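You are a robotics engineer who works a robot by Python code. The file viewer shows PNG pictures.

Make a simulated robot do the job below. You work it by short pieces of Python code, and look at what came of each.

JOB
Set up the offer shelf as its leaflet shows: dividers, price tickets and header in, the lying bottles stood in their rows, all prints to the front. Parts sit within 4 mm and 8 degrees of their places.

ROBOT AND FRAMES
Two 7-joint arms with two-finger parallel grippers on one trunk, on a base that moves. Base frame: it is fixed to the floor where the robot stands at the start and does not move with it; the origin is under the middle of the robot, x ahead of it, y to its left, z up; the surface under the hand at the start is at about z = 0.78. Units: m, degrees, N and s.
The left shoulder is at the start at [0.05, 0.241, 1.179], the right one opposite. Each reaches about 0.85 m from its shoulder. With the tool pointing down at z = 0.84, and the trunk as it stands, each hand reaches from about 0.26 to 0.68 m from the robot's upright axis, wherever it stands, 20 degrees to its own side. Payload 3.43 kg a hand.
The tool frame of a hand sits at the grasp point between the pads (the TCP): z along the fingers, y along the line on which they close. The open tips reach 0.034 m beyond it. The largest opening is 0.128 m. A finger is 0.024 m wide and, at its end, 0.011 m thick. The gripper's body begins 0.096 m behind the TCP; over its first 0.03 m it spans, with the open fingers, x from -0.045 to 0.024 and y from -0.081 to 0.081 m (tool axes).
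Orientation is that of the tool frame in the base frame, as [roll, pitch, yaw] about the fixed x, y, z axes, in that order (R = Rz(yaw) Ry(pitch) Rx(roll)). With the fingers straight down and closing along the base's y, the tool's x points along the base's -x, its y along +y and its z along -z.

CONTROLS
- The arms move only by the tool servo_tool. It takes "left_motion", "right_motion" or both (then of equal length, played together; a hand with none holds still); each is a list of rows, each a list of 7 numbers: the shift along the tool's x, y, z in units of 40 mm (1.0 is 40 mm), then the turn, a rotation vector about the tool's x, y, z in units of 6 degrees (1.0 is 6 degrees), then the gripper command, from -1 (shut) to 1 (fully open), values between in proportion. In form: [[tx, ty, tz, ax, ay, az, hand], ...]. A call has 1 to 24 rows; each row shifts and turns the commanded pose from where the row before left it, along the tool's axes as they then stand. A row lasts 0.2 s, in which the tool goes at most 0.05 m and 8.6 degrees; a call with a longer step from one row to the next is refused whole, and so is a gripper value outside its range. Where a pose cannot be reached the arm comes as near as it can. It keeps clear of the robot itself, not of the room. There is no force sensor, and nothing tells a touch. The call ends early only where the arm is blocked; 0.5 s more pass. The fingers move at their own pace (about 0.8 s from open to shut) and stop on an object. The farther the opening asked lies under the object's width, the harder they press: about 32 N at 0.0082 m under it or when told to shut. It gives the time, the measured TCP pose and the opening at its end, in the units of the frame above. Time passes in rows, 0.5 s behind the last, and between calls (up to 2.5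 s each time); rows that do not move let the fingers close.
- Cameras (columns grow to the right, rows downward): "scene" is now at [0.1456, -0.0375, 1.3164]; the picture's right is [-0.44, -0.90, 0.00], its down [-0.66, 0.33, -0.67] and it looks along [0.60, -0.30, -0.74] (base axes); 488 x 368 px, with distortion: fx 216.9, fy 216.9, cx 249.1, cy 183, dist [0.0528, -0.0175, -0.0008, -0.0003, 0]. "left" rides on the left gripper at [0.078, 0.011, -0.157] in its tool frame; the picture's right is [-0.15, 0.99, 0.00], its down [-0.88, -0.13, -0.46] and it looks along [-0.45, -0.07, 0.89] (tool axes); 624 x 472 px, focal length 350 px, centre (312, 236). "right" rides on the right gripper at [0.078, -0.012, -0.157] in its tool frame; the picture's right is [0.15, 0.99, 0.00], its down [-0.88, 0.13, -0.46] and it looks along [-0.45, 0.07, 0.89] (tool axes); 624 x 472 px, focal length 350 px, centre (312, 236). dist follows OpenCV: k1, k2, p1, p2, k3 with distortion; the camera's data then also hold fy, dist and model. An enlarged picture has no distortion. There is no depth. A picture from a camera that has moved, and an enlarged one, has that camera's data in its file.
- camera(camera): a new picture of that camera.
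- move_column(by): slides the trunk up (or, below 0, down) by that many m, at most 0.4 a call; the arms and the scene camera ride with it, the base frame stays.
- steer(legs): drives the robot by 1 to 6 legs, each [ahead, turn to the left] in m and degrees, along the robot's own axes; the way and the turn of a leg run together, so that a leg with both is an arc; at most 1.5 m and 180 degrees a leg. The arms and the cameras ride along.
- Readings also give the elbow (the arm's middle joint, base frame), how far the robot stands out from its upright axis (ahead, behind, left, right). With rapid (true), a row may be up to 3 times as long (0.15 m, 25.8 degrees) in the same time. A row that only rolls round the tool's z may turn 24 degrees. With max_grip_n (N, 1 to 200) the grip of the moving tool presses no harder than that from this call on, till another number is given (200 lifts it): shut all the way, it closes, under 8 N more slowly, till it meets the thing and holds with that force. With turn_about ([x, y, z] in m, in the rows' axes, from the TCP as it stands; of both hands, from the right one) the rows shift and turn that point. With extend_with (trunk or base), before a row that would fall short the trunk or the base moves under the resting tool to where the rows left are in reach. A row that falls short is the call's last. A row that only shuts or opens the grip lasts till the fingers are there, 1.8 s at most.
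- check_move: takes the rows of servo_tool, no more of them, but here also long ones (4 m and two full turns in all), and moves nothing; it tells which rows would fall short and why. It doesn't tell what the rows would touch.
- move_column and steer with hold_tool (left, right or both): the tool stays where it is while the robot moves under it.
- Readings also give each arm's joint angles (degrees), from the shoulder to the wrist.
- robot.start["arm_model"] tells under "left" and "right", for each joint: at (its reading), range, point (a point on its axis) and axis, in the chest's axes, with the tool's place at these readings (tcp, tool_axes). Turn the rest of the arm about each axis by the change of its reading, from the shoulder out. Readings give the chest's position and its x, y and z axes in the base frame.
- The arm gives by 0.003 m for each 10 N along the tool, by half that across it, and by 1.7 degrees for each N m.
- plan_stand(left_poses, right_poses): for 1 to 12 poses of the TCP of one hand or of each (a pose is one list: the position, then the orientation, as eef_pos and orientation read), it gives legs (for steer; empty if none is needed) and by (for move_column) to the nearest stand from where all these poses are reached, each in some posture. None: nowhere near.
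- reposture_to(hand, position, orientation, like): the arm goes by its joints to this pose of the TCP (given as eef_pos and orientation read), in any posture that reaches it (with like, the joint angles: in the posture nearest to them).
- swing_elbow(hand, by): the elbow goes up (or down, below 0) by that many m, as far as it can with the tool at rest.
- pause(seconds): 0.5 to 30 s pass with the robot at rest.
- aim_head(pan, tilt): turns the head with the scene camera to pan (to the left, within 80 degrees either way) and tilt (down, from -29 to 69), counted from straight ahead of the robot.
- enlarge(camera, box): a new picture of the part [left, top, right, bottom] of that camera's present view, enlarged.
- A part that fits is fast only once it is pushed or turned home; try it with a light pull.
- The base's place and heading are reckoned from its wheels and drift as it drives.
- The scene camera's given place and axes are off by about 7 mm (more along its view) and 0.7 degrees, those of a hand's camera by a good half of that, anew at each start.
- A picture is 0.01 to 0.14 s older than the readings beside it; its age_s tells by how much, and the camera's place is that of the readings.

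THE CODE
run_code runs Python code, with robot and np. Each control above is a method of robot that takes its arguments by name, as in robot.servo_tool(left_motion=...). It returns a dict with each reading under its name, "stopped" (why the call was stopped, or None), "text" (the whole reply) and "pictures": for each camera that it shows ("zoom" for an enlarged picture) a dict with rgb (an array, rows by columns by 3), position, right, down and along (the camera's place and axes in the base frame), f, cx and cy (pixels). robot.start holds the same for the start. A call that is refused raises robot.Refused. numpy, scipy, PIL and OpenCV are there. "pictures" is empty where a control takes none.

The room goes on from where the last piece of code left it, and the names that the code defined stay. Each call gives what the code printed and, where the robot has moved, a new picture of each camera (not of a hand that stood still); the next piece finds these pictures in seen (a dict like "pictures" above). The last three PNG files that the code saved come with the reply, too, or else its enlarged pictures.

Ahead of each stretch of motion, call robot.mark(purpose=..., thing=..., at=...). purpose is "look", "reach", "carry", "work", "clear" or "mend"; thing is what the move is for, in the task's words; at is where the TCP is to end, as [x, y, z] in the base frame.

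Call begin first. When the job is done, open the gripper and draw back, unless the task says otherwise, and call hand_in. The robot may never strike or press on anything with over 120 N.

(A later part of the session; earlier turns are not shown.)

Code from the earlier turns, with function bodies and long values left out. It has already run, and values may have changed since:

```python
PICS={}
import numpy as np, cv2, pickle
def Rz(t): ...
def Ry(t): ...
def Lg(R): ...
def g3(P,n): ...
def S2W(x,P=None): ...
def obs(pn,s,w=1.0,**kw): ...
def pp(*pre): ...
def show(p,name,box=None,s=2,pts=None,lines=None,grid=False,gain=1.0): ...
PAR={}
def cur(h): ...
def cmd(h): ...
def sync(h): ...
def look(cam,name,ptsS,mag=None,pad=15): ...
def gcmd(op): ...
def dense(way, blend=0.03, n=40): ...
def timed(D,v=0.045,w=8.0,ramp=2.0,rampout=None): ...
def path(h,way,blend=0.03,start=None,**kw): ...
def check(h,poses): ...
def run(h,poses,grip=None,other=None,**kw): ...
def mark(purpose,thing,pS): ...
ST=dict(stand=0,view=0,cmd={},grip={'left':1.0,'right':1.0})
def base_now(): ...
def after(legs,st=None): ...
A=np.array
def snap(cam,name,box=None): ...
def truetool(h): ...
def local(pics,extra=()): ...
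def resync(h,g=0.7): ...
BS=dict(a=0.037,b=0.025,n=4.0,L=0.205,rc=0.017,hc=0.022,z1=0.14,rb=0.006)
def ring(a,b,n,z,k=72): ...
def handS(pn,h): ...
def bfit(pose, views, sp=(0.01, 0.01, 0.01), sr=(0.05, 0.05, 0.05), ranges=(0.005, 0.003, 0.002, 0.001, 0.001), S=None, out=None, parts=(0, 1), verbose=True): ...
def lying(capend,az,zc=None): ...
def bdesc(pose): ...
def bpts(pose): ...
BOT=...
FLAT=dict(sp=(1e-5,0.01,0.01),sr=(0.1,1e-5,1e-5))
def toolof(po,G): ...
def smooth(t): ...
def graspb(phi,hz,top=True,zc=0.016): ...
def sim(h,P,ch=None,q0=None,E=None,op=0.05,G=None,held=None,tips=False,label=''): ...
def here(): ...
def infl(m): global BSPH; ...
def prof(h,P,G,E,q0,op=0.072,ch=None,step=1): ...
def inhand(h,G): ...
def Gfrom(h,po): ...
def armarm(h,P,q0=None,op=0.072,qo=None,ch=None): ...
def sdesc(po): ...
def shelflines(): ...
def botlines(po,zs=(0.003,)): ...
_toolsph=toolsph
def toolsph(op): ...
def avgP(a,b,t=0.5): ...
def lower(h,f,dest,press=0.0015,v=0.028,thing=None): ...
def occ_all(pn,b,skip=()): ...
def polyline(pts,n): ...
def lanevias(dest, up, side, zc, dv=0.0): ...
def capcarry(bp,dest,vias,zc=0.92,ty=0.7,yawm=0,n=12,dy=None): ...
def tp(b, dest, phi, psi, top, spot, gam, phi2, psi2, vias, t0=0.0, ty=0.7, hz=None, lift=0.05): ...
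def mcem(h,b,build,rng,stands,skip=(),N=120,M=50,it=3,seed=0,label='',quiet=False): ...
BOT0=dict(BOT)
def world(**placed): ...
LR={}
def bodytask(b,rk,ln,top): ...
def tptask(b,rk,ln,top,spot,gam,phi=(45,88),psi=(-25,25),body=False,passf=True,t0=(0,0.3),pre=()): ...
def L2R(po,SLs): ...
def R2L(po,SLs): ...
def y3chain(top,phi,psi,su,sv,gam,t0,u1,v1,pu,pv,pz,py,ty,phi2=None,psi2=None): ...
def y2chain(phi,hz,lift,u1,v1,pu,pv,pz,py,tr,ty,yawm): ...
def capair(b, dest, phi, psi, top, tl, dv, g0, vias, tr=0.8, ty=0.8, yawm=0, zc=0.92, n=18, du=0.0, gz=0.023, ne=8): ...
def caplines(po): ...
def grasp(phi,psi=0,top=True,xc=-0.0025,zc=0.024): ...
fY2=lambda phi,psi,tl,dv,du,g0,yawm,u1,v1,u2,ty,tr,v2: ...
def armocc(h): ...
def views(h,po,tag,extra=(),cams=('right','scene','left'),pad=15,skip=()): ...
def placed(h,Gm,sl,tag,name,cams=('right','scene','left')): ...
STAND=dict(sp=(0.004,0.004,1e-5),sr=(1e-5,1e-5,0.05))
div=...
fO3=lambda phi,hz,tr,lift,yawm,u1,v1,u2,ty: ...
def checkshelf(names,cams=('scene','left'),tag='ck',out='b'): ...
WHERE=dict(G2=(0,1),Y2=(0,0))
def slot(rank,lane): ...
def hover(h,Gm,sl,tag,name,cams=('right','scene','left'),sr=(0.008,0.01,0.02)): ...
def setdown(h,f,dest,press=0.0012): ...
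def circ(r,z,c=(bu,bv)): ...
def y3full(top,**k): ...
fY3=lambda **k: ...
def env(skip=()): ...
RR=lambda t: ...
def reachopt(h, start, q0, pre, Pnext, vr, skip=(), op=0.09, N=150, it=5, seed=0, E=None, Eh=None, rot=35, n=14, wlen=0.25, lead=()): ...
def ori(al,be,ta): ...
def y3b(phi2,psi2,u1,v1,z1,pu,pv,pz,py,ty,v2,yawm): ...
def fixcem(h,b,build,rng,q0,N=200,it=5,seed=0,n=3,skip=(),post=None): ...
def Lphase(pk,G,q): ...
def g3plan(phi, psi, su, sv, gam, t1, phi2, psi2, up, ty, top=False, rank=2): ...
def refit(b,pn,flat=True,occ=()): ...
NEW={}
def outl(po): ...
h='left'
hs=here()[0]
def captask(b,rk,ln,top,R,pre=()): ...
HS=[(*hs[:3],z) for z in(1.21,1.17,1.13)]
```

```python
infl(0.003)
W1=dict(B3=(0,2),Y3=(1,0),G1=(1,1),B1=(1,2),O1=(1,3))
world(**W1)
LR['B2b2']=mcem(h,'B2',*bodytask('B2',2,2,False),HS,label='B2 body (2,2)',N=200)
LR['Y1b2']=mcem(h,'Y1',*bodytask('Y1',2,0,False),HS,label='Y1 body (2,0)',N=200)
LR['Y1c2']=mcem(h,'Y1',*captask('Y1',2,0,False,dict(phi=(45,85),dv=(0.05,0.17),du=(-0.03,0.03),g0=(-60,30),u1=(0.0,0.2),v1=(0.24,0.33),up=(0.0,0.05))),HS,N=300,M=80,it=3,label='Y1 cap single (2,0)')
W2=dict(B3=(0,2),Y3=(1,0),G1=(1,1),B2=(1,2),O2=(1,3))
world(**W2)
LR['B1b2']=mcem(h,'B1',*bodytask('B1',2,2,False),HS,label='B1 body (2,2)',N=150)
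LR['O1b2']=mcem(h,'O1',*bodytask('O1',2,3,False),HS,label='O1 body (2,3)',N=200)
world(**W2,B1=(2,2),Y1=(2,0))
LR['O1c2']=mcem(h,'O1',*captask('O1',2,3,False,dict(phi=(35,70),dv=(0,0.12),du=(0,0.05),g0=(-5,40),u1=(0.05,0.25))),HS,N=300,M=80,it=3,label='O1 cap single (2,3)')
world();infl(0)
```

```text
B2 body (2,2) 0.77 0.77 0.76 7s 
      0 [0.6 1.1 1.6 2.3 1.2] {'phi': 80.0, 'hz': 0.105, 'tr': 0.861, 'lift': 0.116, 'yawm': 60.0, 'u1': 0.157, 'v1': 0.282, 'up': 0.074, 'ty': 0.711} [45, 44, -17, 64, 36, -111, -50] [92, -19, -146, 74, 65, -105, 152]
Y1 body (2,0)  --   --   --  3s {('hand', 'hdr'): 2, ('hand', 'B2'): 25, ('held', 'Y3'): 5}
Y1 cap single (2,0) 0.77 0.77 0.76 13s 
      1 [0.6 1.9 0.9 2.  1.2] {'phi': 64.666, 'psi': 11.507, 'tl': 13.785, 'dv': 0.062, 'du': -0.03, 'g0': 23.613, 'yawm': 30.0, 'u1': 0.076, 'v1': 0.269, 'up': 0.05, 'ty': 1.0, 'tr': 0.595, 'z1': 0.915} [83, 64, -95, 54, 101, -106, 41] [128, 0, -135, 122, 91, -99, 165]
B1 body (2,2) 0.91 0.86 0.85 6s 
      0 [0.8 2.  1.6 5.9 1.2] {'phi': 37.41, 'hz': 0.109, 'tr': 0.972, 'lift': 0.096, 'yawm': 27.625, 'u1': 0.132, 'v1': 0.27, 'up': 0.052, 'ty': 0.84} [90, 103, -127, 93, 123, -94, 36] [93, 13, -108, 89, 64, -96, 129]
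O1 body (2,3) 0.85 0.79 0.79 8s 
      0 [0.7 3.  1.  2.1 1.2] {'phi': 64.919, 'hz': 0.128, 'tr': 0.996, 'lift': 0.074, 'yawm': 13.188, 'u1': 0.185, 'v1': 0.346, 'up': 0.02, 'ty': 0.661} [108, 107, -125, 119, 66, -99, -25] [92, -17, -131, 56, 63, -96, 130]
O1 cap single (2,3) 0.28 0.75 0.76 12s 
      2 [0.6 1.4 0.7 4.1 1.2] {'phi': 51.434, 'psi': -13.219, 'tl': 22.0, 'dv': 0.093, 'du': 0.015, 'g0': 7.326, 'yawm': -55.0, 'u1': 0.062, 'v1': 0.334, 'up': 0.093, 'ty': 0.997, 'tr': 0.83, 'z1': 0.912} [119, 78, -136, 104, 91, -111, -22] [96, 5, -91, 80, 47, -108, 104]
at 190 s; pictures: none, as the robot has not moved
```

```python
infl(0.003);HS=[(*hs[:3],z) for z in(1.21,1.17,1.14)]
world(B3=(0,2))
LR['B2b']=mcem(h,'B2',*bodytask('B2',1,2,False),HS,label='B2 body (1,2), Y3 later',N=250,it=4)
world(B2=(0,2))
LR['B3b']=mcem(h,'B3',*bodytask('B3',1,2,False),HS,label='B3 body (1,2), Y3 later',N=200,it=4)
world()
LR['B2t']=mcem(h,'B2',*tptask('B2',0,2,False,((0.3,0.34),(0.24,0.42)),(0,100),phi=(65,88),body=True,pre=[(0.22,0.26)]),HS,label='B2 body-tp (0,2)',N=200,it=4)
world(B3=(0,2),B2=(1,2),Y3=(1,0))
LR['O2']=mcem(h,'O2',*tptask('O2',1,3,False,((0.26,0.42),(0.27,0.45)),(10,90),phi=(75,90),psi=(5,26),pre=[(0.2,0.28)]),HS,label='O2 cap-tp (1,3)',N=200)
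world();infl(0)
```

```text
B2 body (1,2), Y3 later 0.91 0.88 0.90 7s 
      0 [0.8 0.8 2.  1.7 1.1] {'phi': 71.562, 'hz': 0.105, 'tr': 1.0, 'lift': 0.109, 'yawm': 37.236, 'u1': 0.174, 'v1': 0.286, 'up': 0.049, 'ty': 0.441} [96, 49, -125, 56, 100, -83, -36] [95, -7, -141, 79, 60, -97, 146]
B3 body (1,2), Y3 later 0.80 0.88 0.79 6s 
      1 [0.7 3.  2.  2.4 1.2] {'phi': 65.456, 'hz': 0.121, 'tr': 0.855, 'lift': 0.091, 'yawm': 60.0, 'u1': 0.156, 'v1': 0.324, 'up': 0.058, 'ty': 0.474} [64, 97, -73, 59, 103, -108, 14] [110, -7, -141, 87, 72, -90, 144]
B2 body-tp (0,2) 1.04 1.01 0.99 8s 
      0 [1.  0.9 2.7 2.  1.2] {'phi': 73.24, 'su': 0.32, 'sv': 0.288, 'gam': 100.0, 'phi2': 19.494, 'psi2': -8.596, 'up': 0.08, 'ty': 0.507, 'hz': 0.098} [94, 53, -118, 59, 95, -84, -36] [107, 26, -111, 73, 89, -81, 88]
O2 cap-tp (1,3) 1.06 1.02 1.06 8s 
      0 [0.9 1.1 2.3 1.1 1.2] {'phi': 87.88, 'su': 0.369, 'sv': 0.341, 'gam': 77.121, 'phi2': 15.976, 'psi2': -28.149, 'up': 0.075, 'ty': 0.698, 'psi': 21.299, 't0': 0.123} [97, 51, -127, 56, 91, -58, -25] [98, 14, -97, 57, 85, -84, 67]
at 190 s; pictures: none, as the robot has not moved
```

```python
infl(0.003)
world(B3=(0,2),B2=(1,2),Y3=(1,0),O2=(1,3))
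LR['G3']=mcem(h,'G3',lambda **k:g3plan(top=False,rank=1,**k),dict(phi=(30,55),psi=(-25,-5),su=(0.3,0.4),sv=(0.25,0.45),gam=(-70,0),t1=(0,0.4),phi2=(10,45),psi2=(-45,45),up=(0.075,0.1),ty=(0.4,1)),HS,N=250,M=70,it=3,label='G3 (1,1)')
def back(d,dh=0,z=1.2): u,v,hd=after([[-d,dh]],hs[:3]);return(float(u),float(v),float(hd),z)
FS=[back(0.07),back(0.13),back(0.08,10),back(0.14,10),back(0.1,0,1.15)];print(FS)
W3=dict(B3=(0,2),B2=(1,2),Y3=(1,0),O2=(1,3),G3=(1,1))
world(**W3)
LR['B1f']=mcem(h,'B1',*bodytask('B1',2,2,False),FS,label='B1 body (2,2)',N=120)
LR['Y1f']=mcem(h,'Y1',*bodytask('Y1',2,0,False),FS,label='Y1 body (2,0)',N=150)
world(**W3,B1=(2,2),Y1=(2,0))
LR['G1f']=mcem(h,'G1',*captask('G1',2,1,False,dict(phi=(40,75),psi=(-14,14),dv=(0,0.12),du=(0,0.02),g0=(-5,30),u1=(0.08,0.28))),FS,N=200,M=60,it=3,label='G1 cap single (2,1)')
world(**W3,B1=(2,2),Y1=(2,0),G1=(2,1))
LR['O1f']=mcem(h,'O1',*captask('O1',2,3,False,dict(phi=(35,70),dv=(0,0.12),du=(-0.03,0.05),g0=(-5,40),u1=(0.05,0.25))),FS,N=200,M=60,it=3,label='O1 cap single (2,3)')
world();infl(0)
```

```text
G3 (1,1) 0.98 0.99 0.97 13s 
      1 [0.9 1.  2.  1.3 1.2] {'phi': 43.793, 'psi': -23.072, 'su': 0.354, 'sv': 0.258, 'gam': -66.8, 't1': 0.013, 'phi2': 16.595, 'psi2': -45.0, 'up': 0.087, 'ty': 0.588} [70, 58, -89, 58, 137, -35, 85] [127, 45, -122, 104, 99, -71, 60]
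[(-0.452, 0.351, -51.1, 1.2), (-0.49, 0.397, -51.1, 1.2), (-0.463, 0.354, -41.1, 1.2), (-0.505, 0.397, -41.1, 1.2), (-0.471, 0.374, -51.1, 1.15)]
B1 body (2,2) 1.29 1.36 1.20  --  1.23 9s 
      1 [1.2 2.4 3.  1.4 1.2] {'phi': 42.447, 'hz': 0.118, 'tr': 0.992, 'lift': 0.06, 'yawm': 6.752, 'u1': 0.006, 'v1': 0.263, 'up': 0.12, 'ty': 0.591} [88, 83, -120, 78, 131, -94, 40] [96, -5, -123, 47, 75, -80, 108]
Y1 body (2,0) 1.11 1.08 1.11 1.01 1.14 9s 
      4 [1.  2.9 1.6 1.3 1.2] {'phi': 58.237, 'hz': 0.108, 'tr': 0.983, 'lift': 0.076, 'yawm': 31.313, 'u1': 0.119, 'v1': 0.298, 'up': 0.044, 'ty': 0.801} [97, 55, -123, 45, 130, -101, 33] [114, 13, -134, 111, 65, -95, 148]
G1 cap single (2,1) 0.80 0.94 0.93 0.97 0.90 15s 
      3 [0.9 1.4 1.9 0.8 1.2] {'phi': 54.364, 'psi': 11.932, 'tl': 19.163, 'dv': 0.028, 'du': 0.009, 'g0': -5.0, 'yawm': -24.032, 'u1': 0.236, 'v1': 0.359, 'up': 0.097, 'ty': 0.646, 'tr': 0.93, 'z1': 0.909} [93, 28, -137, 45, 97, -84, -29] [102, -14, -126, 51, 75, -91, 116]
O1 cap single (2,3) 0.92 0.87 0.83  --  1.09 19s 
      4 [0.9 2.4 2.1 1.8 1.2] {'phi': 63.065, 'psi': -14.0, 'tl': 20.978, 'dv': 0.112, 'du': -0.025, 'g0': 9.571, 'yawm': -55.0, 'u1': 0.06, 'v1': 0.267, 'up': 0.092, 'ty': 1.0, 'tr': 0.927, 'z1': 0.914} [100, 70, -115, 82, 94, -105, -33] [99, -8, -113, 53, 49, -87, 104]
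at 190 s; pictures: none, as the robot has not moved
```

```python
infl(0.003);HS=[hs]
world(B2=(0,2))
f_,R_=bodytask('B1',1,2,False);R_.update(phi=(40,75))
LR['B1b']=mcem(h,'B1',f_,R_,HS,label='B1 body (1,2), B3 there',N=250,M=100,it=4)
world(B2=(0,2),Y3=(1,0))
LR['B1by']=mcem(h,'B1',f_,R_,HS,label='B1 body (1,2), B3 there, Y3 in',N=250,M=100,it=4)
FS=[back(0.07,0,1.22),back(0.10,0,1.22),back(0.13,0,1.22)]
world(B2=(0,2),B1=(1,2),Y3=(1,0),O2=(1,3),G3=(1,1))
LR['B3f']=mcem(h,'B3',*bodytask('B3',2,2,False),FS,label='B3 body (2,2)',N=200,it=4)
world()
f_,R_=tptask('B3',0,2,False,((-0.1,0.25),(0.22,0.26)),(-100,20),body=True)
LR['B3t']=mcem(h,'B3',f_,R_,HS,N=300,M=120,it=4,label='B3 body-tp (0,2)')
f_,R_=tptask('B3',0,2,False,((0.3,0.38),(0.43,0.6)),(-60,60),body=True,pre=[(0.2,0.35)])
LR['B3t2']=mcem(h,'B3',f_,R_,HS,N=300,M=120,it=4,label='B3 body-tp (0,2), spot behind')
world();infl(0)
```

```text
B1 body (1,2), B3 there 1.06 8s 
      0 [0.9 2.8 2.  4.9 1.2] {'phi': 64.897, 'hz': 0.11, 'tr': 0.99, 'lift': 0.07, 'yawm': 34.094, 'u1': 0.143, 'v1': 0.257, 'up': 0.028, 'ty': 0.679} [119, 135, -125, 124, 86, -106, 54] [97, -4, -137, 81, 61, -94, 144]
B1 body (1,2), B3 there, Y3 in 1.02 6s 
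      0 [0.9 2.6 1.6 5.  1.2] {'phi': 62.134, 'hz': 0.114, 'tr': 0.999, 'lift': 0.096, 'yawm': 34.149, 'u1': 0.083, 'v1': 0.289, 'up': 0.091, 'ty': 0.668} [119, 132, -126, 120, 89, -106, 53] [98, -1, -135, 83, 62, -93, 142]
B3 body (2,2) 1.09 1.11 0.93 7s 
      1 [1.  4.2 2.  1.2 1.2] {'phi': 66.071, 'hz': 0.105, 'tr': 0.986, 'lift': 0.101, 'yawm': -7.653, 'u1': 0.12, 'v1': 0.307, 'up': 0.02, 'ty': 0.679} [105, 78, -131, 43, 118, -98, 13] [86, -12, -132, 52, 55, -91, 128]
B3 body-tp (0,2) 1.01 7s 
      0 [0.9 2.2 3.  0.9 1.5] {'phi': 59.976, 'su': 0.111, 'sv': 0.254, 'gam': -90.669, 'phi2': 15.449, 'psi2': -0.259, 'up': 0.105, 'ty': 1.0, 'hz': 0.13} [75, 85, -95, 38, 107, -107, 4] [96, 26, -94, 66, 80, -92, 91]
B3 body-tp (0,2), spot behind 1.19 7s 
      0 [1.  2.4 2.8 2.2 1.5] {'phi': 69.56, 'su': 0.356, 'sv': 0.472, 'gam': -60.0, 'phi2': 18.833, 'psi2': -13.617, 'up': 0.078, 'ty': 0.854, 'hz': 0.114} [89, 101, -101, 67, 101, -99, 18] [99, 29, -100, 74, 81, -85, 83]
at 190 s; pictures: none, as the robot has not moved
```

```python
infl(0.004)
fB2,R_=tptask('B2',0,2,False,((0.28,0.33),(0.26,0.36)),(70,110),phi=(72,88),body=True,pre=[(0.2,0.275)]);R_.update(hz=(0.095,0.125),phi2=(12,40),psi2=(-10,5),up=(0.08,0.11))
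LR['B2t']=mcem(h,'B2',fB2,R_,HS,label='B2 body-tp (0,2)',N=300,M=150,it=6);infl(0)
r=LR['B2t'][0][0];pB2=r[2];P,B=fB2(**pB2);G=graspb(pB2['phi'],pB2['hz'],False,0.021);g=P[1];pre=(g[0]-g[1][:,2]*0.04+[0,0,0.025],g[1])
prof(h,P,None,env(['B2']),r[4],op=0.08)
sync(h);qc=np.radians(ST['r'][h+'_joint angles'])
W=reachopt(h,cur(h),qc,pre,P[1:],[((0.08,0.27),(0.2,0.36),(1.0,1.2))],skip=['B2'],op=0.09,N=120,it=5,wlen=0.4)
T1=path(h,W,blend=0.08);q1=prof(h,T1,None,env(),qc,op=0.09)
sim(h,[pre]+P[1:],q0=q1,op=0.05,E=env(['B2']),label='  on')
```

```text
B2 body-tp (0,2) 1.12 15s 
      0 [1.  1.  2.7 2.2 1. ] {'phi': 77.733, 'su': 0.313, 'sv': 0.265, 'gam': 90.546, 'phi2': 12.0, 'psi2': -8.398, 'up': 0.105, 'ty': 0.531, 'hz': 0.098} [93, 57, -115, 62, 95, -80, -36] [108, 24, -117, 65, 101, -78, 80]
0 [0.308 0.258 0.894] hand  24 body   panel  arm  54 jm 32 [93, 57, -115, 62, 95, -80, -36]
1 [0.308 0.265 0.824] hand   0 finger O2     arm  41 jm 31 [83, 54, -116, 56, 97, -72, -38]
2 [0.308 0.265 0.855] hand  10 tip    O2     arm  43 jm 32 [88, 57, -115, 60, 96, -75, -37]
3 [0.308 0.268 0.886] hand  26 tip    O2     arm  77 jm 34 [92, 65, -113, 67, 98, -73, -30]
4 [0.306 0.274 0.915] hand  55 tip    O2     arm 127 jm 37 [95, 81, -110, 84, 96, -60, -12]
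5 [0.3   0.276 0.942] hand  68 body   panel  arm 157 jm 36 [95, 97, -111, 107, 66, -41, 31]
6 [0.294 0.274 0.967] hand  50 body   panel  arm 147 jm 21 [98, 96, -124, 123, 9, -55, 95]
7 [0.293 0.267 0.944] hand  21 body   panel  arm  96 jm 13 [90, 74, -134, 117, -6, -86, 129]
8 [0.293 0.265 0.912] hand  13 body   panel  arm  71 jm 13 [82, 64, -134, 109, -5, -94, 139]
9 [0.293 0.265 0.881] hand  10 body   tray   arm  50 jm 13 [77, 60, -134, 104, -5, -94, 143]
10 [0.293 0.266 0.978] hand  13 body   panel  arm 104 jm 16 [103, 81, -131, 122, 13, -80, 113]
11 [0.298 0.266 0.983] hand  17 body   panel  arm 110 jm 21 [111, 85, -126, 117, 38, -72, 92]
12 [0.304 0.266 0.987] hand  27 body   panel  arm 102 jm 24 [116, 83, -123, 105, 64, -72, 72]
13 [0.311 0.265 0.988] hand  54 body   panel  arm  99 jm 25 [115, 75, -122, 87, 87, -76, 53]
14 [0.311 0.265 1.048] hand  72 body   hdr    arm 130 jm 28 [121, 75, -119, 86, 88, -85, 51]
15 [0.278 0.268 1.087] hand  64 finger panel  arm 158 jm 22 [127, 77, -116, 93, 88, -93, 56]
16 [0.225 0.273 1.115] hand  51 tip    panel  arm 188 jm 15 [132, 80, -114, 104, 90, -100, 63]
17 [0.172 0.264 1.13 ] hand  53 tip    panel  arm 209 jm 11 [135, 80, -112, 113, 94, -104, 73]
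18 [0.118 0.24  1.13 ] hand  79 tip    panel  arm 212 jm 12 [135, 75, -111, 121, 99, -103, 86]
19 [0.064 0.215 1.13 ] hand 112 tip    Y2c    arm 230 jm 15 [135, 68, -110, 127, 104, -100, 98]
20 [0.054 0.163 1.13 ] hand 116 tip    Y2c    arm 225 jm 19 [132, 58, -110, 120, 105, -96, 101]
21 [0.057 0.104 1.13 ] hand 105 tip    Y2c    arm 220 jm 23 [128, 47, -110, 110, 104, -92, 101]
22 [0.059 0.045 1.13 ] hand 106 tip    Y2c    arm 210 jm 25 [124, 37, -109, 97, 105, -90, 99]
23 [ 0.062 -0.015  1.13 ] hand 101 tip    G2c    arm 203 jm 25 [120, 26, -109, 83, 105, -90, 95]
24 [ 0.095 -0.042  1.128] hand  80 tip    hdr    arm 190 jm 25 [117, 22, -109, 71, 104, -90, 87]
25 [ 0.154 -0.042  1.124] hand  20 tip    hdr    arm 167 jm 25 [114, 23, -110, 60, 103, -90, 76]
26 [ 0.157 -0.042  1.029] hand  10 body   hdr    arm  80 jm 34 [107, 25, -113, 65, 99, -80, 80]
err 0.00022878353617910614
reach 0.81 [0.9 1.  2.7 2.2 1. ] rows 13 [ 102.   26. -105.   65.   92.  -84.   81.] [[0.17, 0.31, 1.07, 0.49, -6.5, -32.63, 31.8]]
0 [0.001 0.031 1.234] hand 153 tip    hdr    arm 214 jm 14 [113, 39, -77, 91, 111, -101, -7]
1 [0.016 0.056 1.22 ] hand 133 tip    hdr    arm 225 jm 14 [113, 45, -78, 97, 109, -101, -4]
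2 [0.036 0.088 1.201] hand 108 tip    hdr    arm 233 jm 14 [114, 51, -80, 105, 106, -101, 1]
3 [0.055 0.121 1.182] hand  85 tip    hdr    arm 238 jm 13 [114, 58, -81, 112, 103, -102, 5]
4 [0.075 0.154 1.163] hand  64 tip    hdr    arm 240 jm 13 [113, 64, -83, 119, 98, -102, 8]
5 [0.095 0.186 1.144] hand  56 tip    hdr    arm 230 jm 12 [113, 70, -84, 124, 93, -103, 11]
6 [0.115 0.219 1.125] hand  61 tip    panel  arm 222 jm 11 [112, 77, -86, 129, 88, -104, 13]
7 [0.134 0.251 1.107] hand  77 tip    panel  arm 215 jm 11 [110, 83, -88, 133, 81, -104, 14]
8 [0.156 0.28  1.084] hand 104 tip    panel  arm 203 jm 10 [108, 88, -91, 134, 74, -102, 13]
9 [0.182 0.295 1.054] hand 109 tip    panel  arm 178 jm 14 [104, 91, -94, 130, 70, -98, 10]
10 [0.209 0.296 1.021] hand  83 box    hdr    arm 142 jm 22 [101, 88, -97, 122, 69, -93, 5]
11 [0.233 0.286 0.988] hand  54 box    panel  arm 104 jm 26 [98, 83, -100, 110, 73, -89, -3]
12 [0.258 0.277 0.955] hand  23 box    panel  arm  66 jm 29 [95, 77, -102, 97, 77, -86, -12]
13 [0.283 0.267 0.922] hand  22 body   panel  arm  46 jm 31 [91, 68, -104, 82, 83, -84, -23]
14 [0.301 0.259 0.897] hand  20 body   panel  arm  48 jm 32 [88, 61, -105, 67, 88, -83, -32]
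15 [0.308 0.257 0.889] hand  23 body   panel  arm  51 jm 32 [86, 58, -105, 62, 90, -83, -36]
err 3.4680167844864806e-06
  on n 27 err 0.0004 q [101, 26, -102, 65, 90, -86, 81] {'arm': (0.0413, ('wrist', 'panel', 1)), 'hand': (0.0098, ('body', 'hdr', 26)), 'self': (0.1332, 20), 'jm': (8.133, (6, 17)), 'ext': (0.054, 1)}
at 190 s; pictures: none, as the robot has not moved
```

```python
def toolsph(op):
    S,N=_toolsph(op);S=np.r_[S,[[-0.052,0,-0.155,0.027]]];N=N+['box'];S[[i for i,n in enumerate(N) if n not in('tip','finger')],3]+=ST.get('binfl',0);return S,N
def planning(on): infl(0.004 if on else 0);ST['binfl']=0.012 if on else 0
planning(1)
R_.update(phi=(70,88),sv=(0.26,0.38),su=(0.29,0.33),gam=(40,110),hz=(0.095,0.13),phi2=(15,40))
LR['B2t']=mcem(h,'B2',fB2,R_,HS,label='B2 body-tp (0,2)',N=400,M=200,it=6);planning(0)
r=LR['B2t'][0][0];pB2=r[2];P,B=fB2(**pB2);G=graspb(pB2['phi'],pB2['hz'],False,0.021);g=P[1];pre=(g[0]-g[1][:,2]*0.04+[0,0.005,0.025],g[1])
prof(h,P,None,env(['B2']),r[4],op=0.06)
```

```text
B2 body-tp (0,2)  --  5s {('hand', 'Y1'): 194, ('hand', 'tray'): 10, ('hand', 'panel'): 98, ('hand', 'O1s'): 16, ('hand', 'O1c'): 47, ('hand', 'O1'): 15, ('hand', 'B3'): 9, ('hand', 'G1'): 4, ('hand', 'table'): 3, ('hand', 'Y2'): 1, ('hand', 'G1c'): 2, ('hand', 'G1s'): 1}
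Traceback (most recent call last):
  File "code174", line 7, in <module>
    r=LR['B2t'][0][0];pB2=r[2];P,B=fB2(**pB2);G=graspb(pB2['phi'],pB2['hz'],False,0.021);g=P[1];pre=(g[0]-g[1][:,2]*0.04+[0,0.005,0.025],g[1])
      ~~~~~~~~~~~~^^^
IndexError: list index out of range
at 190 s; pictures: none, as the robot has not moved
```

```python
planning(1)
fB3,R3=tptask('B3',0,2,False,((0.3,0.4),(0.42,0.6)),(-90,30),body=True,pre=[(0.2,0.33)]);R3.update(phi=(55,80),hz=(0.095,0.125),phi2=(20,40),psi2=(-12,8),up=(0.08,0.11))
LR['B3t']=mcem(h,'B3',fB3,R3,HS,N=300,M=150,it=5,label='B3 body-tp (0,2), spot behind')
world(B3=(0,2))
fB2b,R2b=bodytask('B2',1,2,False);R2b.update(phi=(70,85),hz=(0.1,0.125),lift=(0.06,0.14),u1=(0.1,0.3),yawm=(0,70),ty=(0.3,0.8),up=(0.0,0.09))
LR['B2b']=mcem(h,'B2',fB2b,R2b,HS,label='B2 body (1,2), Y3 later',N=400,M=150,it=5)
world()
R_.update(sv=(0.24,0.6),su=(0.1,0.38),gam=(0,110))
LR['B2t']=mcem(h,'B2',fB2,R_,HS,label='B2 body-tp (0,2)',N=600,M=150,it=4)
planning(0)
```

```text
B3 body-tp (0,2), spot behind 1.11 11s 
      0 [1.  2.5 2.4 1.7 1.4] {'phi': 63.927, 'su': 0.353, 'sv': 0.525, 'gam': -60.3, 'phi2': 20.0, 'psi2': 5.693, 'up': 0.096, 'ty': 0.995, 'hz': 0.12} [111, 94, -124, 54, 102, -104, 12] [102, 23, -106, 67, 85, -88, 100]
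B2 body (1,2), Y3 later 0.78 10s 
      0 [0.6 1.3 2.1 2.5 1.1] {'phi': 85.0, 'hz': 0.108, 'tr': 0.954, 'lift': 0.1, 'yawm': 45.064, 'u1': 0.173, 'v1': 0.292, 'up': 0.017, 'ty': 0.8} [41, 45, -12, 66, 39, -109, -51] [86, -13, -146, 69, 52, -106, 148]
B2 body-tp (0,2) 0.83 11s 
      0 [0.7 1.1 2.1 0.7 1.2] {'phi': 80.53, 'su': 0.358, 'sv': 0.588, 'gam': 45.737, 'phi2': 23.114, 'psi2': -6.887, 'up': 0.101, 'ty': 0.514, 'hz': 0.108} [103, 54, -135, 63, 108, -72, -38] [98, 28, -99, 76, 75, -88, 93]
at 190 s; pictures: none, as the robot has not moved
```

```python
r=LR['B3t'][0][0];pB3=dict(r[2]);pB3.update(hz=0.115,phi2=23.,psi2=0.);P,B=fB3(**pB3);G=graspb(pB3['phi'],pB3['hz'],False,0.021);g=P[1];pre=(g[0]-g[1][:,2]*0.045+[0,0,0.018],g[1])
W=reachopt(h,cur(h),qc,pre,P[1:],[((0.05,0.2),(0.2,0.45),(1.0,1.2))],skip=['B3'],op=0.1,N=120,it=5,wlen=0.4)
T1=path(h,W,blend=0.1);q1=prof(h,T1,None,env(),qc,op=0.1)
prof(h,[pre]+P[1:],None,env(['B3']),q1,op=0.06);print(check(h,T1))
```

```text
reach 0.74 [0.8 2.6 2.3 1.6 1.6] rows 16 [ 96.  26. -95.  72.  73. -92.  97.] [[0.07, 0.39, 1.04, 0.79, -5.37, -19.25, -16.61]]
0 [-0.002  0.032  1.233] hand 152 tip    hdr    arm 214 jm 14 [113, 39, -77, 91, 112, -101, -6]
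1 [0.004 0.06  1.219] hand 140 finger hdr    arm 224 jm 14 [113, 45, -78, 98, 113, -101, 0]
2 [0.011 0.098 1.199] hand 123 finger hdr    arm 232 jm 14 [113, 52, -79, 106, 113, -101, 8]
3 [0.018 0.135 1.179] hand 110 finger hdr    arm 238 jm 14 [112, 59, -79, 113, 113, -101, 15]
4 [0.026 0.173 1.16 ] hand 108 finger hdr    arm 236 jm 14 [112, 66, -80, 119, 113, -101, 21]
5 [0.033 0.21  1.14 ] hand 118 tip    panel  arm 229 jm 13 [112, 74, -81, 124, 112, -102, 26]
6 [0.04  0.248 1.12 ] hand 129 tip    panel  arm 227 jm 12 [111, 82, -82, 128, 111, -103, 30]
7 [0.048 0.285 1.1  ] hand 156 tip    panel  arm 230 jm 11 [110, 90, -83, 132, 109, -104, 33]
8 [0.055 0.323 1.081] hand 179 box    hdr    arm 239 jm 10 [109, 98, -85, 134, 106, -105, 34]
9 [0.067 0.359 1.061] hand 189 tip    Y2     arm 248 jm  9 [107, 105, -87, 134, 103, -106, 33]
10 [0.083 0.393 1.041] hand 152 tip    B3     arm 259 jm  9 [105, 111, -89, 130, 100, -106, 31]
11 [0.105 0.424 1.022] hand 118 tip    B3     arm 265 jm 10 [103, 114, -91, 124, 97, -105, 29]
12 [0.131 0.453 1.004] hand  90 tip    B3     arm 271 jm 11 [101, 113, -94, 115, 96, -104, 27]
13 [0.158 0.481 0.986] hand  68 tip    B3     arm 278 jm 11 [100, 111, -97, 103, 96, -104, 25]
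14 [0.186 0.509 0.968] hand  50 tip    B3     arm 237 jm 12 [99, 107, -101, 90, 97, -103, 22]
15 [0.214 0.536 0.949] hand  33 tip    B3     arm 197 jm 12 [97, 102, -105, 75, 99, -103, 18]
16 [0.234 0.557 0.936] hand  24 tip    B3     arm 168 jm 13 [96, 96, -110, 60, 103, -102, 14]
17 [0.241 0.564 0.931] hand  23 tip    B3     arm 159 jm 14 [94, 93, -112, 54, 105, -101, 11]
err 8.542982600010449e-06
0 [0.241 0.564 0.931] hand  67 tip    G1     arm 159 jm 14 [94, 93, -112, 54, 105, -101, 11]
1 [0.221 0.564 0.873] hand   9 tip    G1     arm 179 jm 25 [89, 93, -120, 57, 113, -90, 11]
2 [0.221 0.564 0.91 ] hand  46 tip    G1     arm 179 jm 18 [93, 97, -113, 61, 106, -97, 14]
3 [0.235 0.558 0.942] hand  77 tip    G1     arm 198 jm 17 [98, 103, -105, 73, 95, -98, 16]
4 [0.254 0.552 0.969] hand 105 tip    G1     arm 250 jm 24 [101, 114, -98, 90, 85, -91, 9]
5 [0.272 0.55  0.994] hand 130 tip    G1     arm 298 jm 20 [107, 127, -96, 99, 85, -76, -10]
6 [0.303 0.547 0.987] hand 128 tip    G1     arm 263 jm 14 [120, 133, -103, 89, 99, -64, -43]
7 [0.339 0.541 0.975] hand 131 tip    G1     arm 219 jm 18 [136, 129, -111, 67, 114, -69, -72]
8 [0.344 0.541 0.94 ] hand 103 cam    G1     arm 177 jm 19 [144, 128, -118, 56, 118, -73, -84]
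9 [0.344 0.541 0.903] hand  73 cam    G1     arm 144 jm 18 [149, 129, -123, 49, 118, -73, -90]
10 [0.344 0.54  0.981] hand 135 tip    G1     arm 242 jm 24 [131, 123, -112, 65, 114, -71, -71]
11 [0.346 0.538 0.983] hand 134 tip    G1     arm 243 jm 28 [124, 119, -109, 67, 109, -72, -63]
12 [0.348 0.535 0.986] hand 134 tip    G1     arm 223 jm 34 [118, 113, -107, 68, 103, -75, -56]
13 [0.35  0.531 0.987] hand 134 tip    G1     arm 200 jm 36 [114, 107, -105, 66, 98, -79, -50]
14 [0.349 0.531 1.059] hand 136 body   wall   arm 201 jm 24 [113, 105, -92, 66, 93, -91, -45]
15 [0.313 0.484 1.083] hand 176 body   wall   arm 238 jm 22 [114, 109, -89, 84, 91, -93, -29]
16 [0.269 0.429 1.1  ] hand 218 tip    panel  arm 283 jm 21 [114, 110, -87, 100, 90, -94, -9]
17 [0.226 0.374 1.117] hand 159 tip    panel  arm 299 jm 19 [114, 108, -85, 113, 89, -96, 12]
18 [0.18  0.321 1.129] hand 112 tip    panel  arm 273 jm 16 [114, 101, -84, 124, 89, -99, 35]
19 [0.126 0.274 1.129] hand  98 tip    panel  arm 255 jm 11 [114, 91, -84, 133, 90, -102, 61]
20 [0.072 0.226 1.129] hand 115 tip    Y2c    arm 255 jm  7 [114, 76, -84, 137, 92, -105, 87]
21 [0.059 0.16  1.129] hand 111 tip    Y2c    arm 234 jm  9 [112, 59, -86, 128, 90, -106, 102]
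22 [0.061 0.089 1.129] hand 102 tip    Y2c    arm 199 jm  9 [110, 45, -89, 114, 87, -106, 108]
23 [0.064 0.017 1.129] hand 101 tip    G2c    arm 174 jm 10 [108, 32, -91, 97, 84, -105, 108]
24 [ 0.079 -0.042  1.128] hand  97 tip    hdr    arm 158 jm 12 [107, 21, -92, 78, 82, -103, 104]
25 [ 0.15  -0.042  1.123] hand  27 tip    hdr    arm 151 jm 16 [106, 23, -94, 68, 79, -99, 93]
26 [ 0.153 -0.042  1.028] hand  18 tip    O3s    arm 105 jm 24 [97, 25, -97, 72, 75, -91, 98]
err 0.00023645391153976123
every row is in reach
at 190 s; pictures: scene
```

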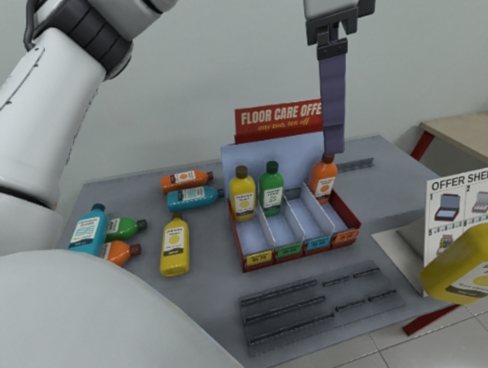

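```python
mark('reach','blue bottle',pre[0])
run(h,T1,gcmd(0.1))
snap('left','b3r');V={'b3r':handS('b3r','left')}
f=bfit(BOT['B3'],V,sp=(0.002,0.005,0.005),sr=(0.05,0.01,0.02),out='a');print(bdesc(BOT['B3']),'\n',bdesc(f))
for b in('G1','O1'):
    ff=bfit(BOT[b],{'b3r':handS('b3r','left')+[bpts(f)]},**FLAT);print(bdesc(BOT[b]),'\n',bdesc(ff));NEW[b]=ff
```

```text
left t=195.0 S [0.2441 0.564  0.9331] err mm [2.8 0.1 1.9] deg [ 0.   -0.17 -0.11] open 0.1 q [87.7, 92.1, -105.8, 52.5, 106.2, -101.3, 10.7] elbow [0.05 0.6  1.22] chest [0.1581, 0.0236, 1.2208]
fit n 127 med mm 0.18 d mm [0.  1.7 4.3] deg [ 0.36 -0.08 -0.16]
bottom [0.0973 0.562  0.8539] capend [0.2938 0.5645 0.8539] az 0.7 elev -0.00 
 bottom [0.1016 0.5644 0.8538] capend [0.2981 0.5656 0.854 ] az 0.4 elev 0.08
fit n 31 med mm 0.12 d mm [-0.   0.1 -0.6] deg [0.29 0.   0.  ]
bottom [0.2293 0.6342 0.8039] capend [0.2313 0.4377 0.8039] az -89.4 elev -0.00 
 bottom [0.2299 0.6348 0.8039] capend [0.231  0.4383 0.8039] az -89.7 elev -0.00
fit n 58 med mm 0.26 d mm [-0.  -1.3 -0.8] deg [-0.79 -0.    0.  ]
bottom [0.1459 0.6436 0.8039] capend [0.1407 0.4472 0.8039] az -91.5 elev -0.00 
 bottom [0.1432 0.6445 0.8039] capend [0.1407 0.448  0.8039] az -90.7 elev -0.00
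at 195 s; pictures: scene, left, a.png
```

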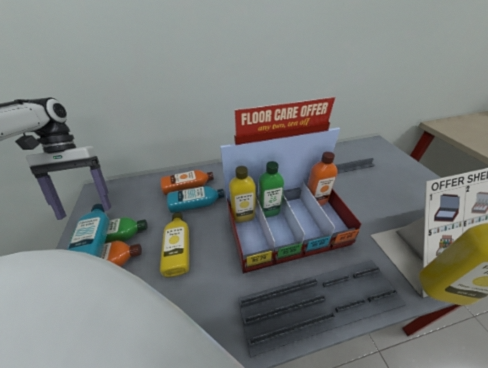

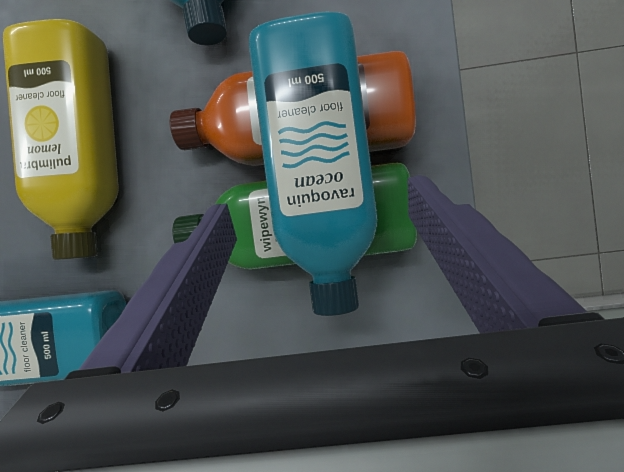

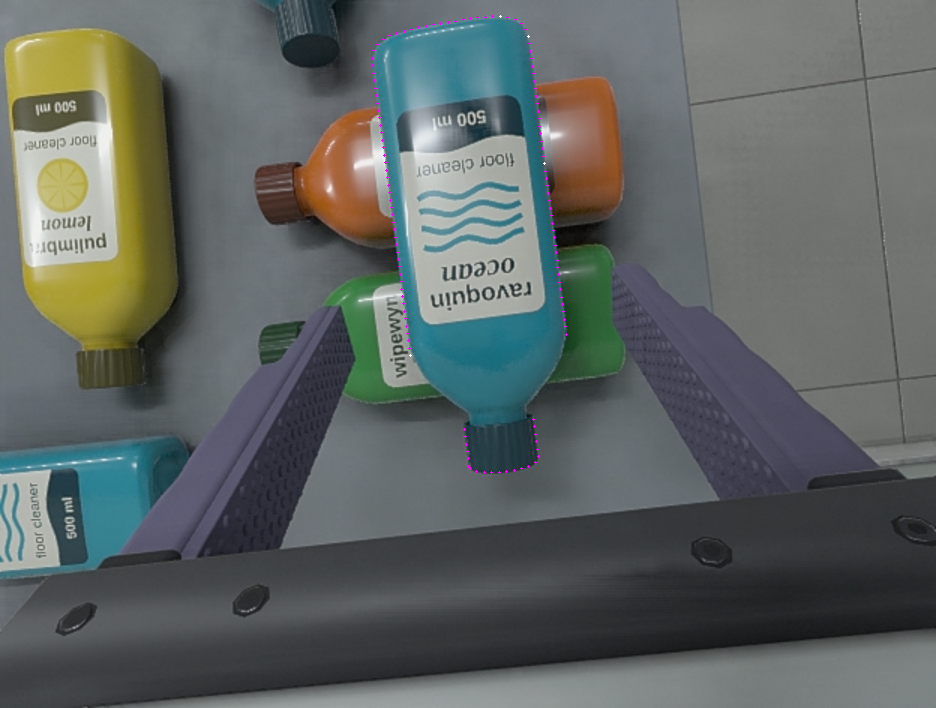

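```python
BOT['B3']=lying((0.2981,0.5656),0.4,0.8539);BOT['G1']=NEW['G1'];BOT['O1']=NEW['O1'];BOT0.update(BOT)
P,B=fB3(**pB3);g=P[1];resync(h,1.0)
T=path(h,[(g[0]-g[1][:,2]*0.02,g[1]),g],blend=0.01,v=0.03)
mark('reach','blue bottle',g[0])
run(h,T+[g],[gcmd(0.096)]*len(T)+[-1],max_grip_n=200)
op=ST['tool'][h][2];assert 0.066<op<0.074,op
Gm=Gfrom(h,BOT['B3']);Gm=(A([Gm[0][0],0,Gm[0][2]]),Gm[1]);print(Gm[0]-G[0],np.degrees(Lg(Gm[1]@G[1].T)))
def standup(po,hz,spot,gam,lift=0.05,n=20,zt=0.7786):
    cm=A([0,0,hz]);c0=po[0]+po[1]@cm;e=A([spot[0],spot[1],zt+hz]);out=[]
    for p,f in polyline([c0,c0+[0,0,lift],[*(c0[:2]*0.5+e[:2]*0.5),max(c0[2]+lift,e[2]+0.07)+0.008],e+[0,0,0.055],e],n):
        t=smooth((f-0.08)/0.77);R=Rz(np.radians(gam*t))@po[1]@Ry(-np.pi/2*t);out.append((p-R@cm,R))
    return out
SU=standup(BOT['B3'],pB3['hz'],(pB3['su'],pB3['sv']),pB3['gam'],zt=0.7780);resync(h,1.0)
T2=timed(dense([cmd(h)]+[toolof(b,Gm) for b in SU],blend=0.01,n=4),v=0.036,w=7.8,rampout=3)
prof(h,T2,Gm,env(['B3']),np.radians(ST['r'][h+'_joint angles']));print(check(h,T2))
```

```text
left t=197.6 S [0.2254 0.5628 0.8713] err mm [-0.4 -2.3 -1.5] deg [ 0.27 -0.07  0.08] open 0.0702 q [79.6, 91.3, -112.5, 55.5, 115.0, -89.2, 9.9] elbow [0.06 0.59 1.21] chest [0.158, 0.0237, 1.2208]
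[ 0.0015  0.     -0.0004] [-0.0782 -0.0722  0.2697]
0 [0.225 0.564 0.88 ] hand  16 tip    G1     held   9 O1     tilt 90 arm 176 jm 24 [81, 92, -111, 56, 113, -91, 10]
1 [0.225 0.565 0.906] hand  42 tip    G1     held  33 O1     tilt 89 arm 179 jm 20 [84, 96, -107, 60, 108, -95, 13]
2 [0.23  0.563 0.929] hand  64 tip    G1     held  43 O1     tilt 83 arm 196 jm 20 [87, 101, -102, 70, 100, -95, 15]
3 [0.238 0.559 0.94 ] hand  75 tip    G1     held  43 O1     tilt 76 arm 212 jm 23 [88, 105, -99, 77, 96, -92, 14]
4 [0.245 0.557 0.949] hand  84 tip    G1     held  41 O1     tilt 70 arm 229 jm 26 [89, 109, -97, 83, 92, -89, 12]
5 [0.251 0.555 0.957] hand  93 tip    G1     held  38 O1     tilt 64 arm 248 jm 30 [90, 113, -95, 88, 90, -85, 10]
6 [0.256 0.554 0.964] hand  99 tip    G1     held  36 O1     tilt 58 arm 267 jm 30 [92, 117, -95, 93, 88, -80, 6]
7 [0.261 0.553 0.97 ] hand 106 tip    G1     held  35 G1     tilt 51 arm 284 jm 26 [94, 121, -95, 96, 88, -76, 1]
8 [0.267 0.552 0.977] hand 112 tip    G1     held  34 G1     tilt 45 arm 299 jm 23 [96, 124, -96, 98, 88, -71, -5]
9 [0.272 0.551 0.983] hand 118 tip    G1     held  34 G1     tilt 39 arm 311 jm 20 [99, 127, -97, 98, 90, -66, -12]
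10 [0.279 0.551 0.985] hand 122 tip    G1     held  32 G1     tilt 32 arm 305 jm 17 [102, 130, -99, 97, 93, -62, -22]
11 [0.287 0.55  0.983] hand 121 tip    G1     held  27 G1     tilt 26 arm 291 jm 15 [107, 132, -101, 94, 98, -59, -33]
12 [0.297 0.548 0.978] hand 118 tip    G1     held  21 G1     tilt 20 arm 268 jm 14 [113, 133, -105, 89, 104, -58, -45]
13 [0.309 0.547 0.972] hand 116 tip    G1     held  21 G1     tilt 13 arm 244 jm 14 [120, 133, -108, 83, 110, -60, -57]
14 [0.323 0.544 0.966] hand 114 tip    G1     held  28 G1     tilt  7 arm 220 jm 16 [128, 131, -112, 73, 117, -64, -70]
15 [0.343 0.54  0.954] hand 112 tip    G1     held  47 G1     tilt  1 arm 191 jm 20 [138, 127, -118, 59, 123, -69, -83]
16 [0.344 0.54  0.925] hand  88 tip    G1     held  20 table  tilt  0 arm 162 jm 20 [144, 127, -123, 52, 124, -71, -88]
17 [0.344 0.54  0.908] hand  74 tip    G1     held   3 table  tilt  0 arm 147 jm 20 [146, 127, -126, 49, 124, -71, -91]
18 [0.344 0.54  0.902] hand  70 tip    G1     held  -3 table  tilt  0 arm 142 jm 20 [147, 127, -126, 48, 124, -71, -92]
err 1.1401658955000942e-05
every row is in reach
at 198 s; pictures: scene, left
```

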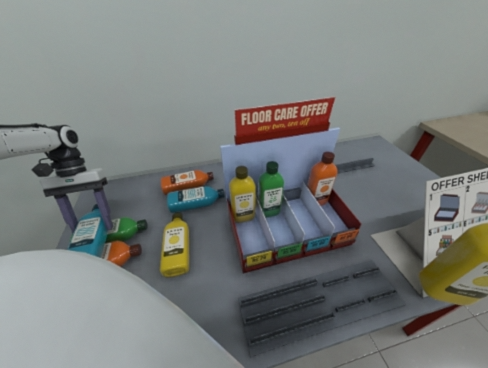

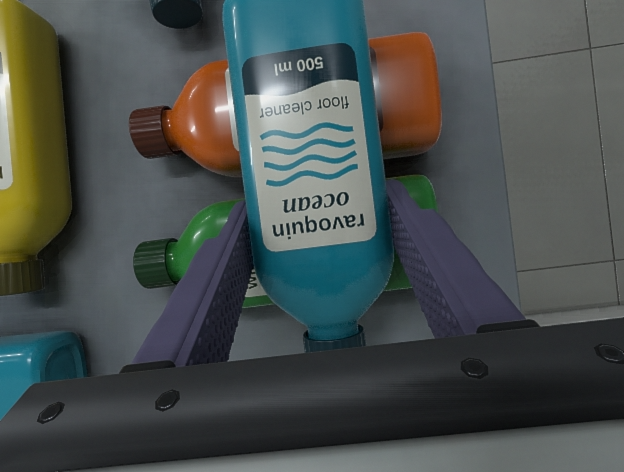

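```python
mark('carry','blue bottle',T2[-1][0])
run(h,T2,-1)
po=inhand(h,Gm);V=views(h,po,'b3u',cams=('left','scene'),skip=['B3'])
f=bfit(po,V,sp=(0.003,0.002,0.002),sr=(0.01,0.02,0.03),ranges=(0.004,0.002,0.001),out='a');print(sdesc(po),'\n',sdesc(f),'tilt',np.degrees(np.arccos(f[1][2,2])))
```

```text
left t=201.8 S [0.3447 0.5417 0.9037] err mm [0.3 1.7 1.9] deg [-0.19  0.31  0.34] open 0.0702 q [147.9, 127.7, -124.0, 49.0, 120.8, -72.1, -90.3] elbow [-0.05  0.63  1.06] chest [0.1576, 0.0237, 1.2178]
fit n 150 med mm 0.18 d mm [1.7 0.1 0.3] deg [ 0.38 -0.11 -0.73]
bottom [0.3529 0.5263 0.7799] rot(u,v,z) deg [ -0.33   0.18 -59.56] 
 bottom [0.3545 0.525  0.7802] rot(u,v,z) deg [ -0.04  -0.12 -60.29] tilt 0.11926746498264146
at 202 s; pictures: scene, left, a.png
```

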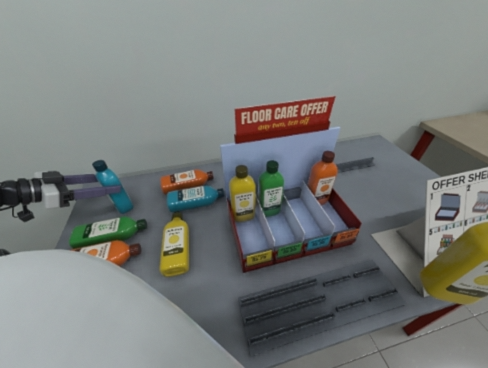

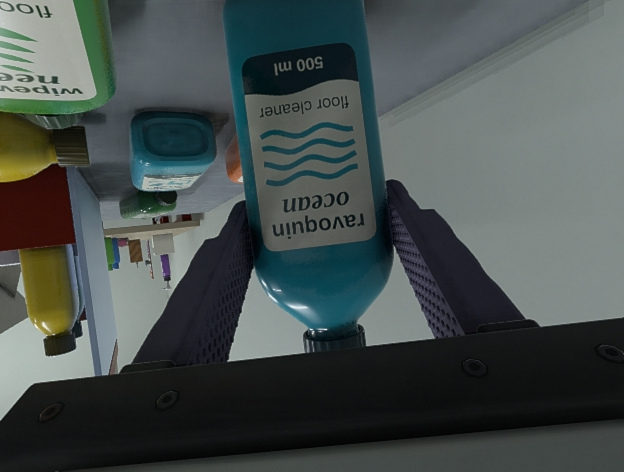

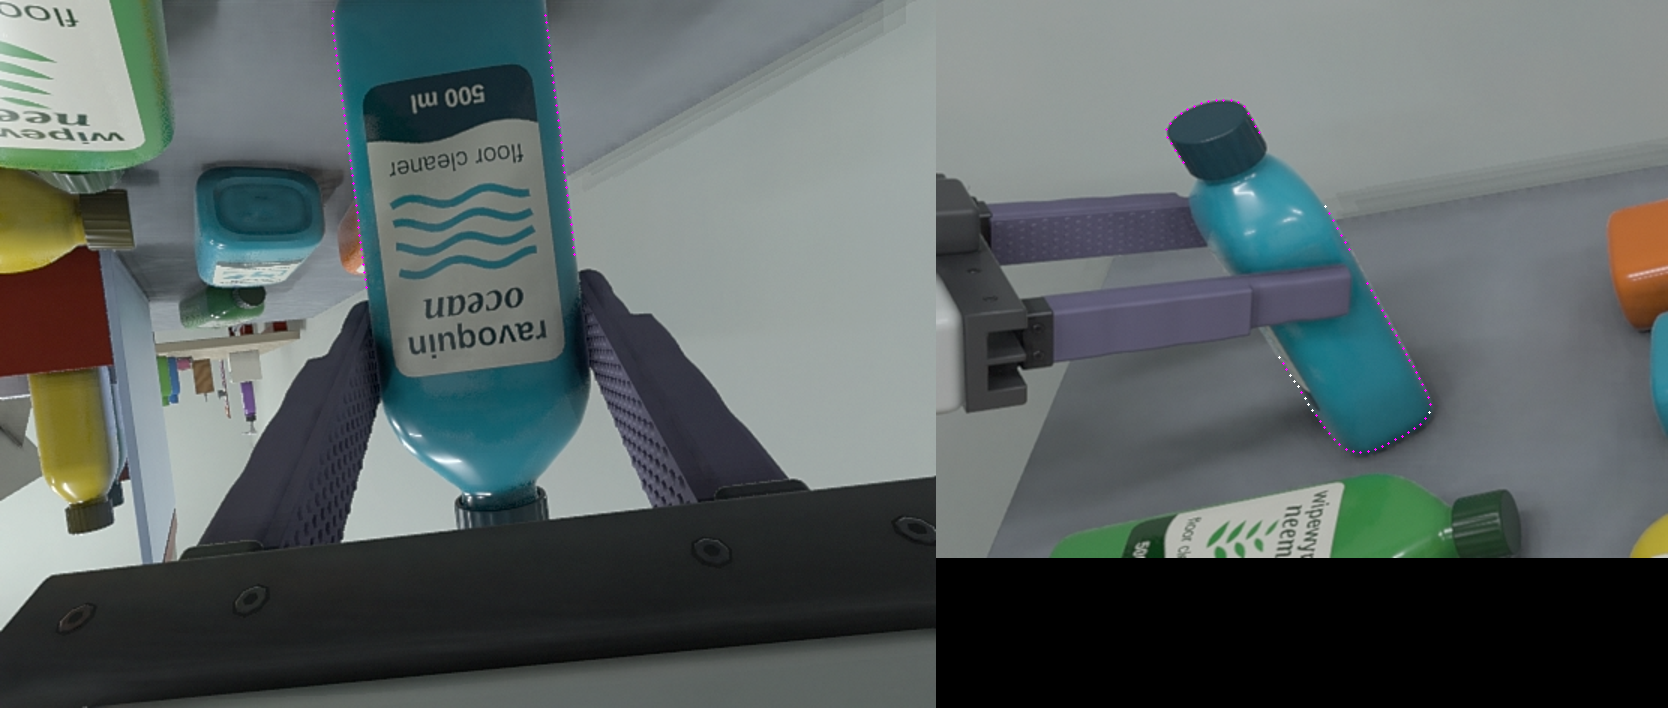

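```python
look('left','side1',[[0.13,0.128,0.87],[0.21,0.17,1.07]],pad=6)
show('side1','a',s=2,gain=1.5,lines=shelflines()[:2]+[S2W(A([[0.2092,0.1722,0.78],[0.2092,0.1722,1.0681]]))]+[l for k in((0,0),(0,1),(0,3)) for l in caplines(slot(*k))])
for n in('Y2',):
    s_=slot(*WHERE[n]);ff=bfit(s_,{'side1':div},ranges=(0.004,0.002,0.001,0.001),verbose=False,sp=(0.004,0.0005,1e-5),sr=(1e-5,1e-5,0.01));print(n,((ff[0]-s_[0])*1000).round(1))
```

```text
Y2 [-1.  0.  0.]
at 202 s; pictures: a.png
```

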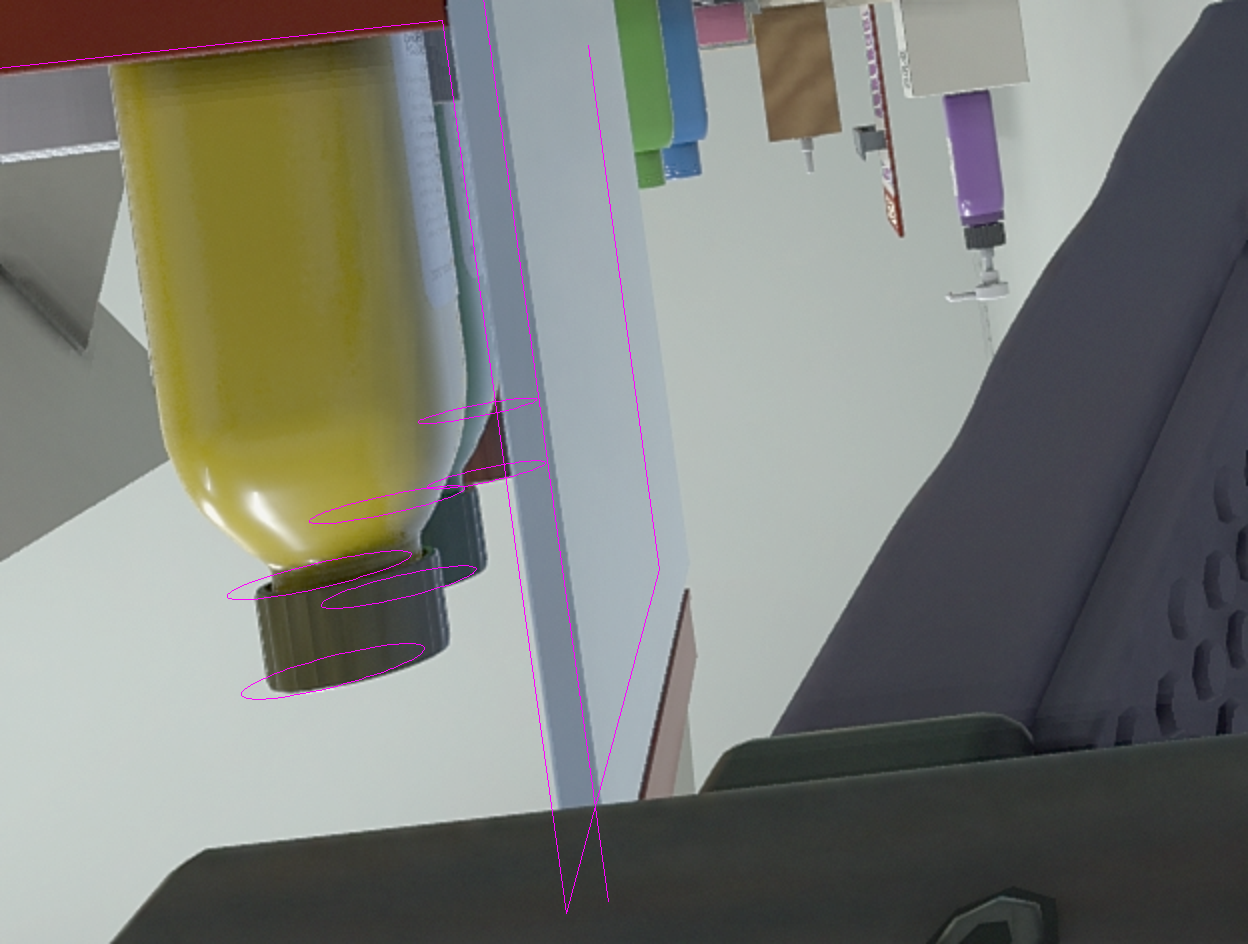

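```python
stB=(A([0.3540,0.5254,0.7790]),Rz(np.radians(-60)));BOT['B3']=stB;BOT['Y2']=(slot(0,0)[0]+[0.0033,0.0008,0],np.eye(3));BOT0['Y2']=BOT['Y2']
G=grasp(23,0,False,xc=0.0,zc=0.024);resync(h,1.0);pc,Rc0=cmd(h)
gc=toolof(stB,G);m1=toolof(stB,graspb(52,0.155,False,0.024))
T=timed(dense([(pc,Rc0),m1,gc],blend=0.02,n=6),v=0.03,w=7.8,ramp=1.5,rampout=2);print(len(T))
for p,R in T: print((p+R[:,2]*0.034)[2].round(3),end=' ')
sim(h,T,op=0.09,E=env(['B3']));c=check(h,T);assert 'every row' in c,c
mark('reach','blue bottle',gc[0])
run(h,[(pc,Rc0)]+T,[gcmd(0.092)]*(len(T)-1)+[gcmd(0.07),gcmd(0.05)])
snap('left','b3v');look('scene','b3vs',bpts(stB),pad=10)
V={'b3v':handS('b3v','left'),'b3vs':handS('b3vs','left')+armocc(h)}
f=bfit(stB,V,out='a',**STAND);print(sdesc(f))
x,R=truetool(h);print('cap in tool',(R.T@(f[0]+[0,0,BS['L']-BS['hc']/2]-x)*1000).round(1))
```

```text
7
0.897 0.922 0.933 0.94 0.948 0.953 0.956  n 7 err 0.0000 q [114, 107, -105, 65, 98, -79, -51] {'arm': (0.1597, ('wrist', 'G1', 0)), 'hand': (0.0799, ('finger', 'G1', 0)), 'self': (0.4133, 0), 'jm': (20.2615, (2, 0)), 'ext': (0.0452, 0)}
left t=205.0 S [0.3484 0.5342 0.9856] err mm [-0.9  0.7 -1.2] deg [-0.09 -0.05 -0.19] open 0.0496 q [114.3, 107.5, -105.2, 66.1, 97.9, -79.4, -50.7] elbow [0.   0.65 1.18] chest [0.1577, 0.0237, 1.2177]
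fit n 179 med mm 0.35 d mm [0.5 0.2 0. ] deg [-0.   -0.   -0.19]
bottom [0.3544 0.5251 0.779 ] rot(u,v,z) deg [ -0.    -0.   -60.19]
cap in tool [-1.9  0.7 23.5]
at 205 s; pictures: scene, left, a.png
```

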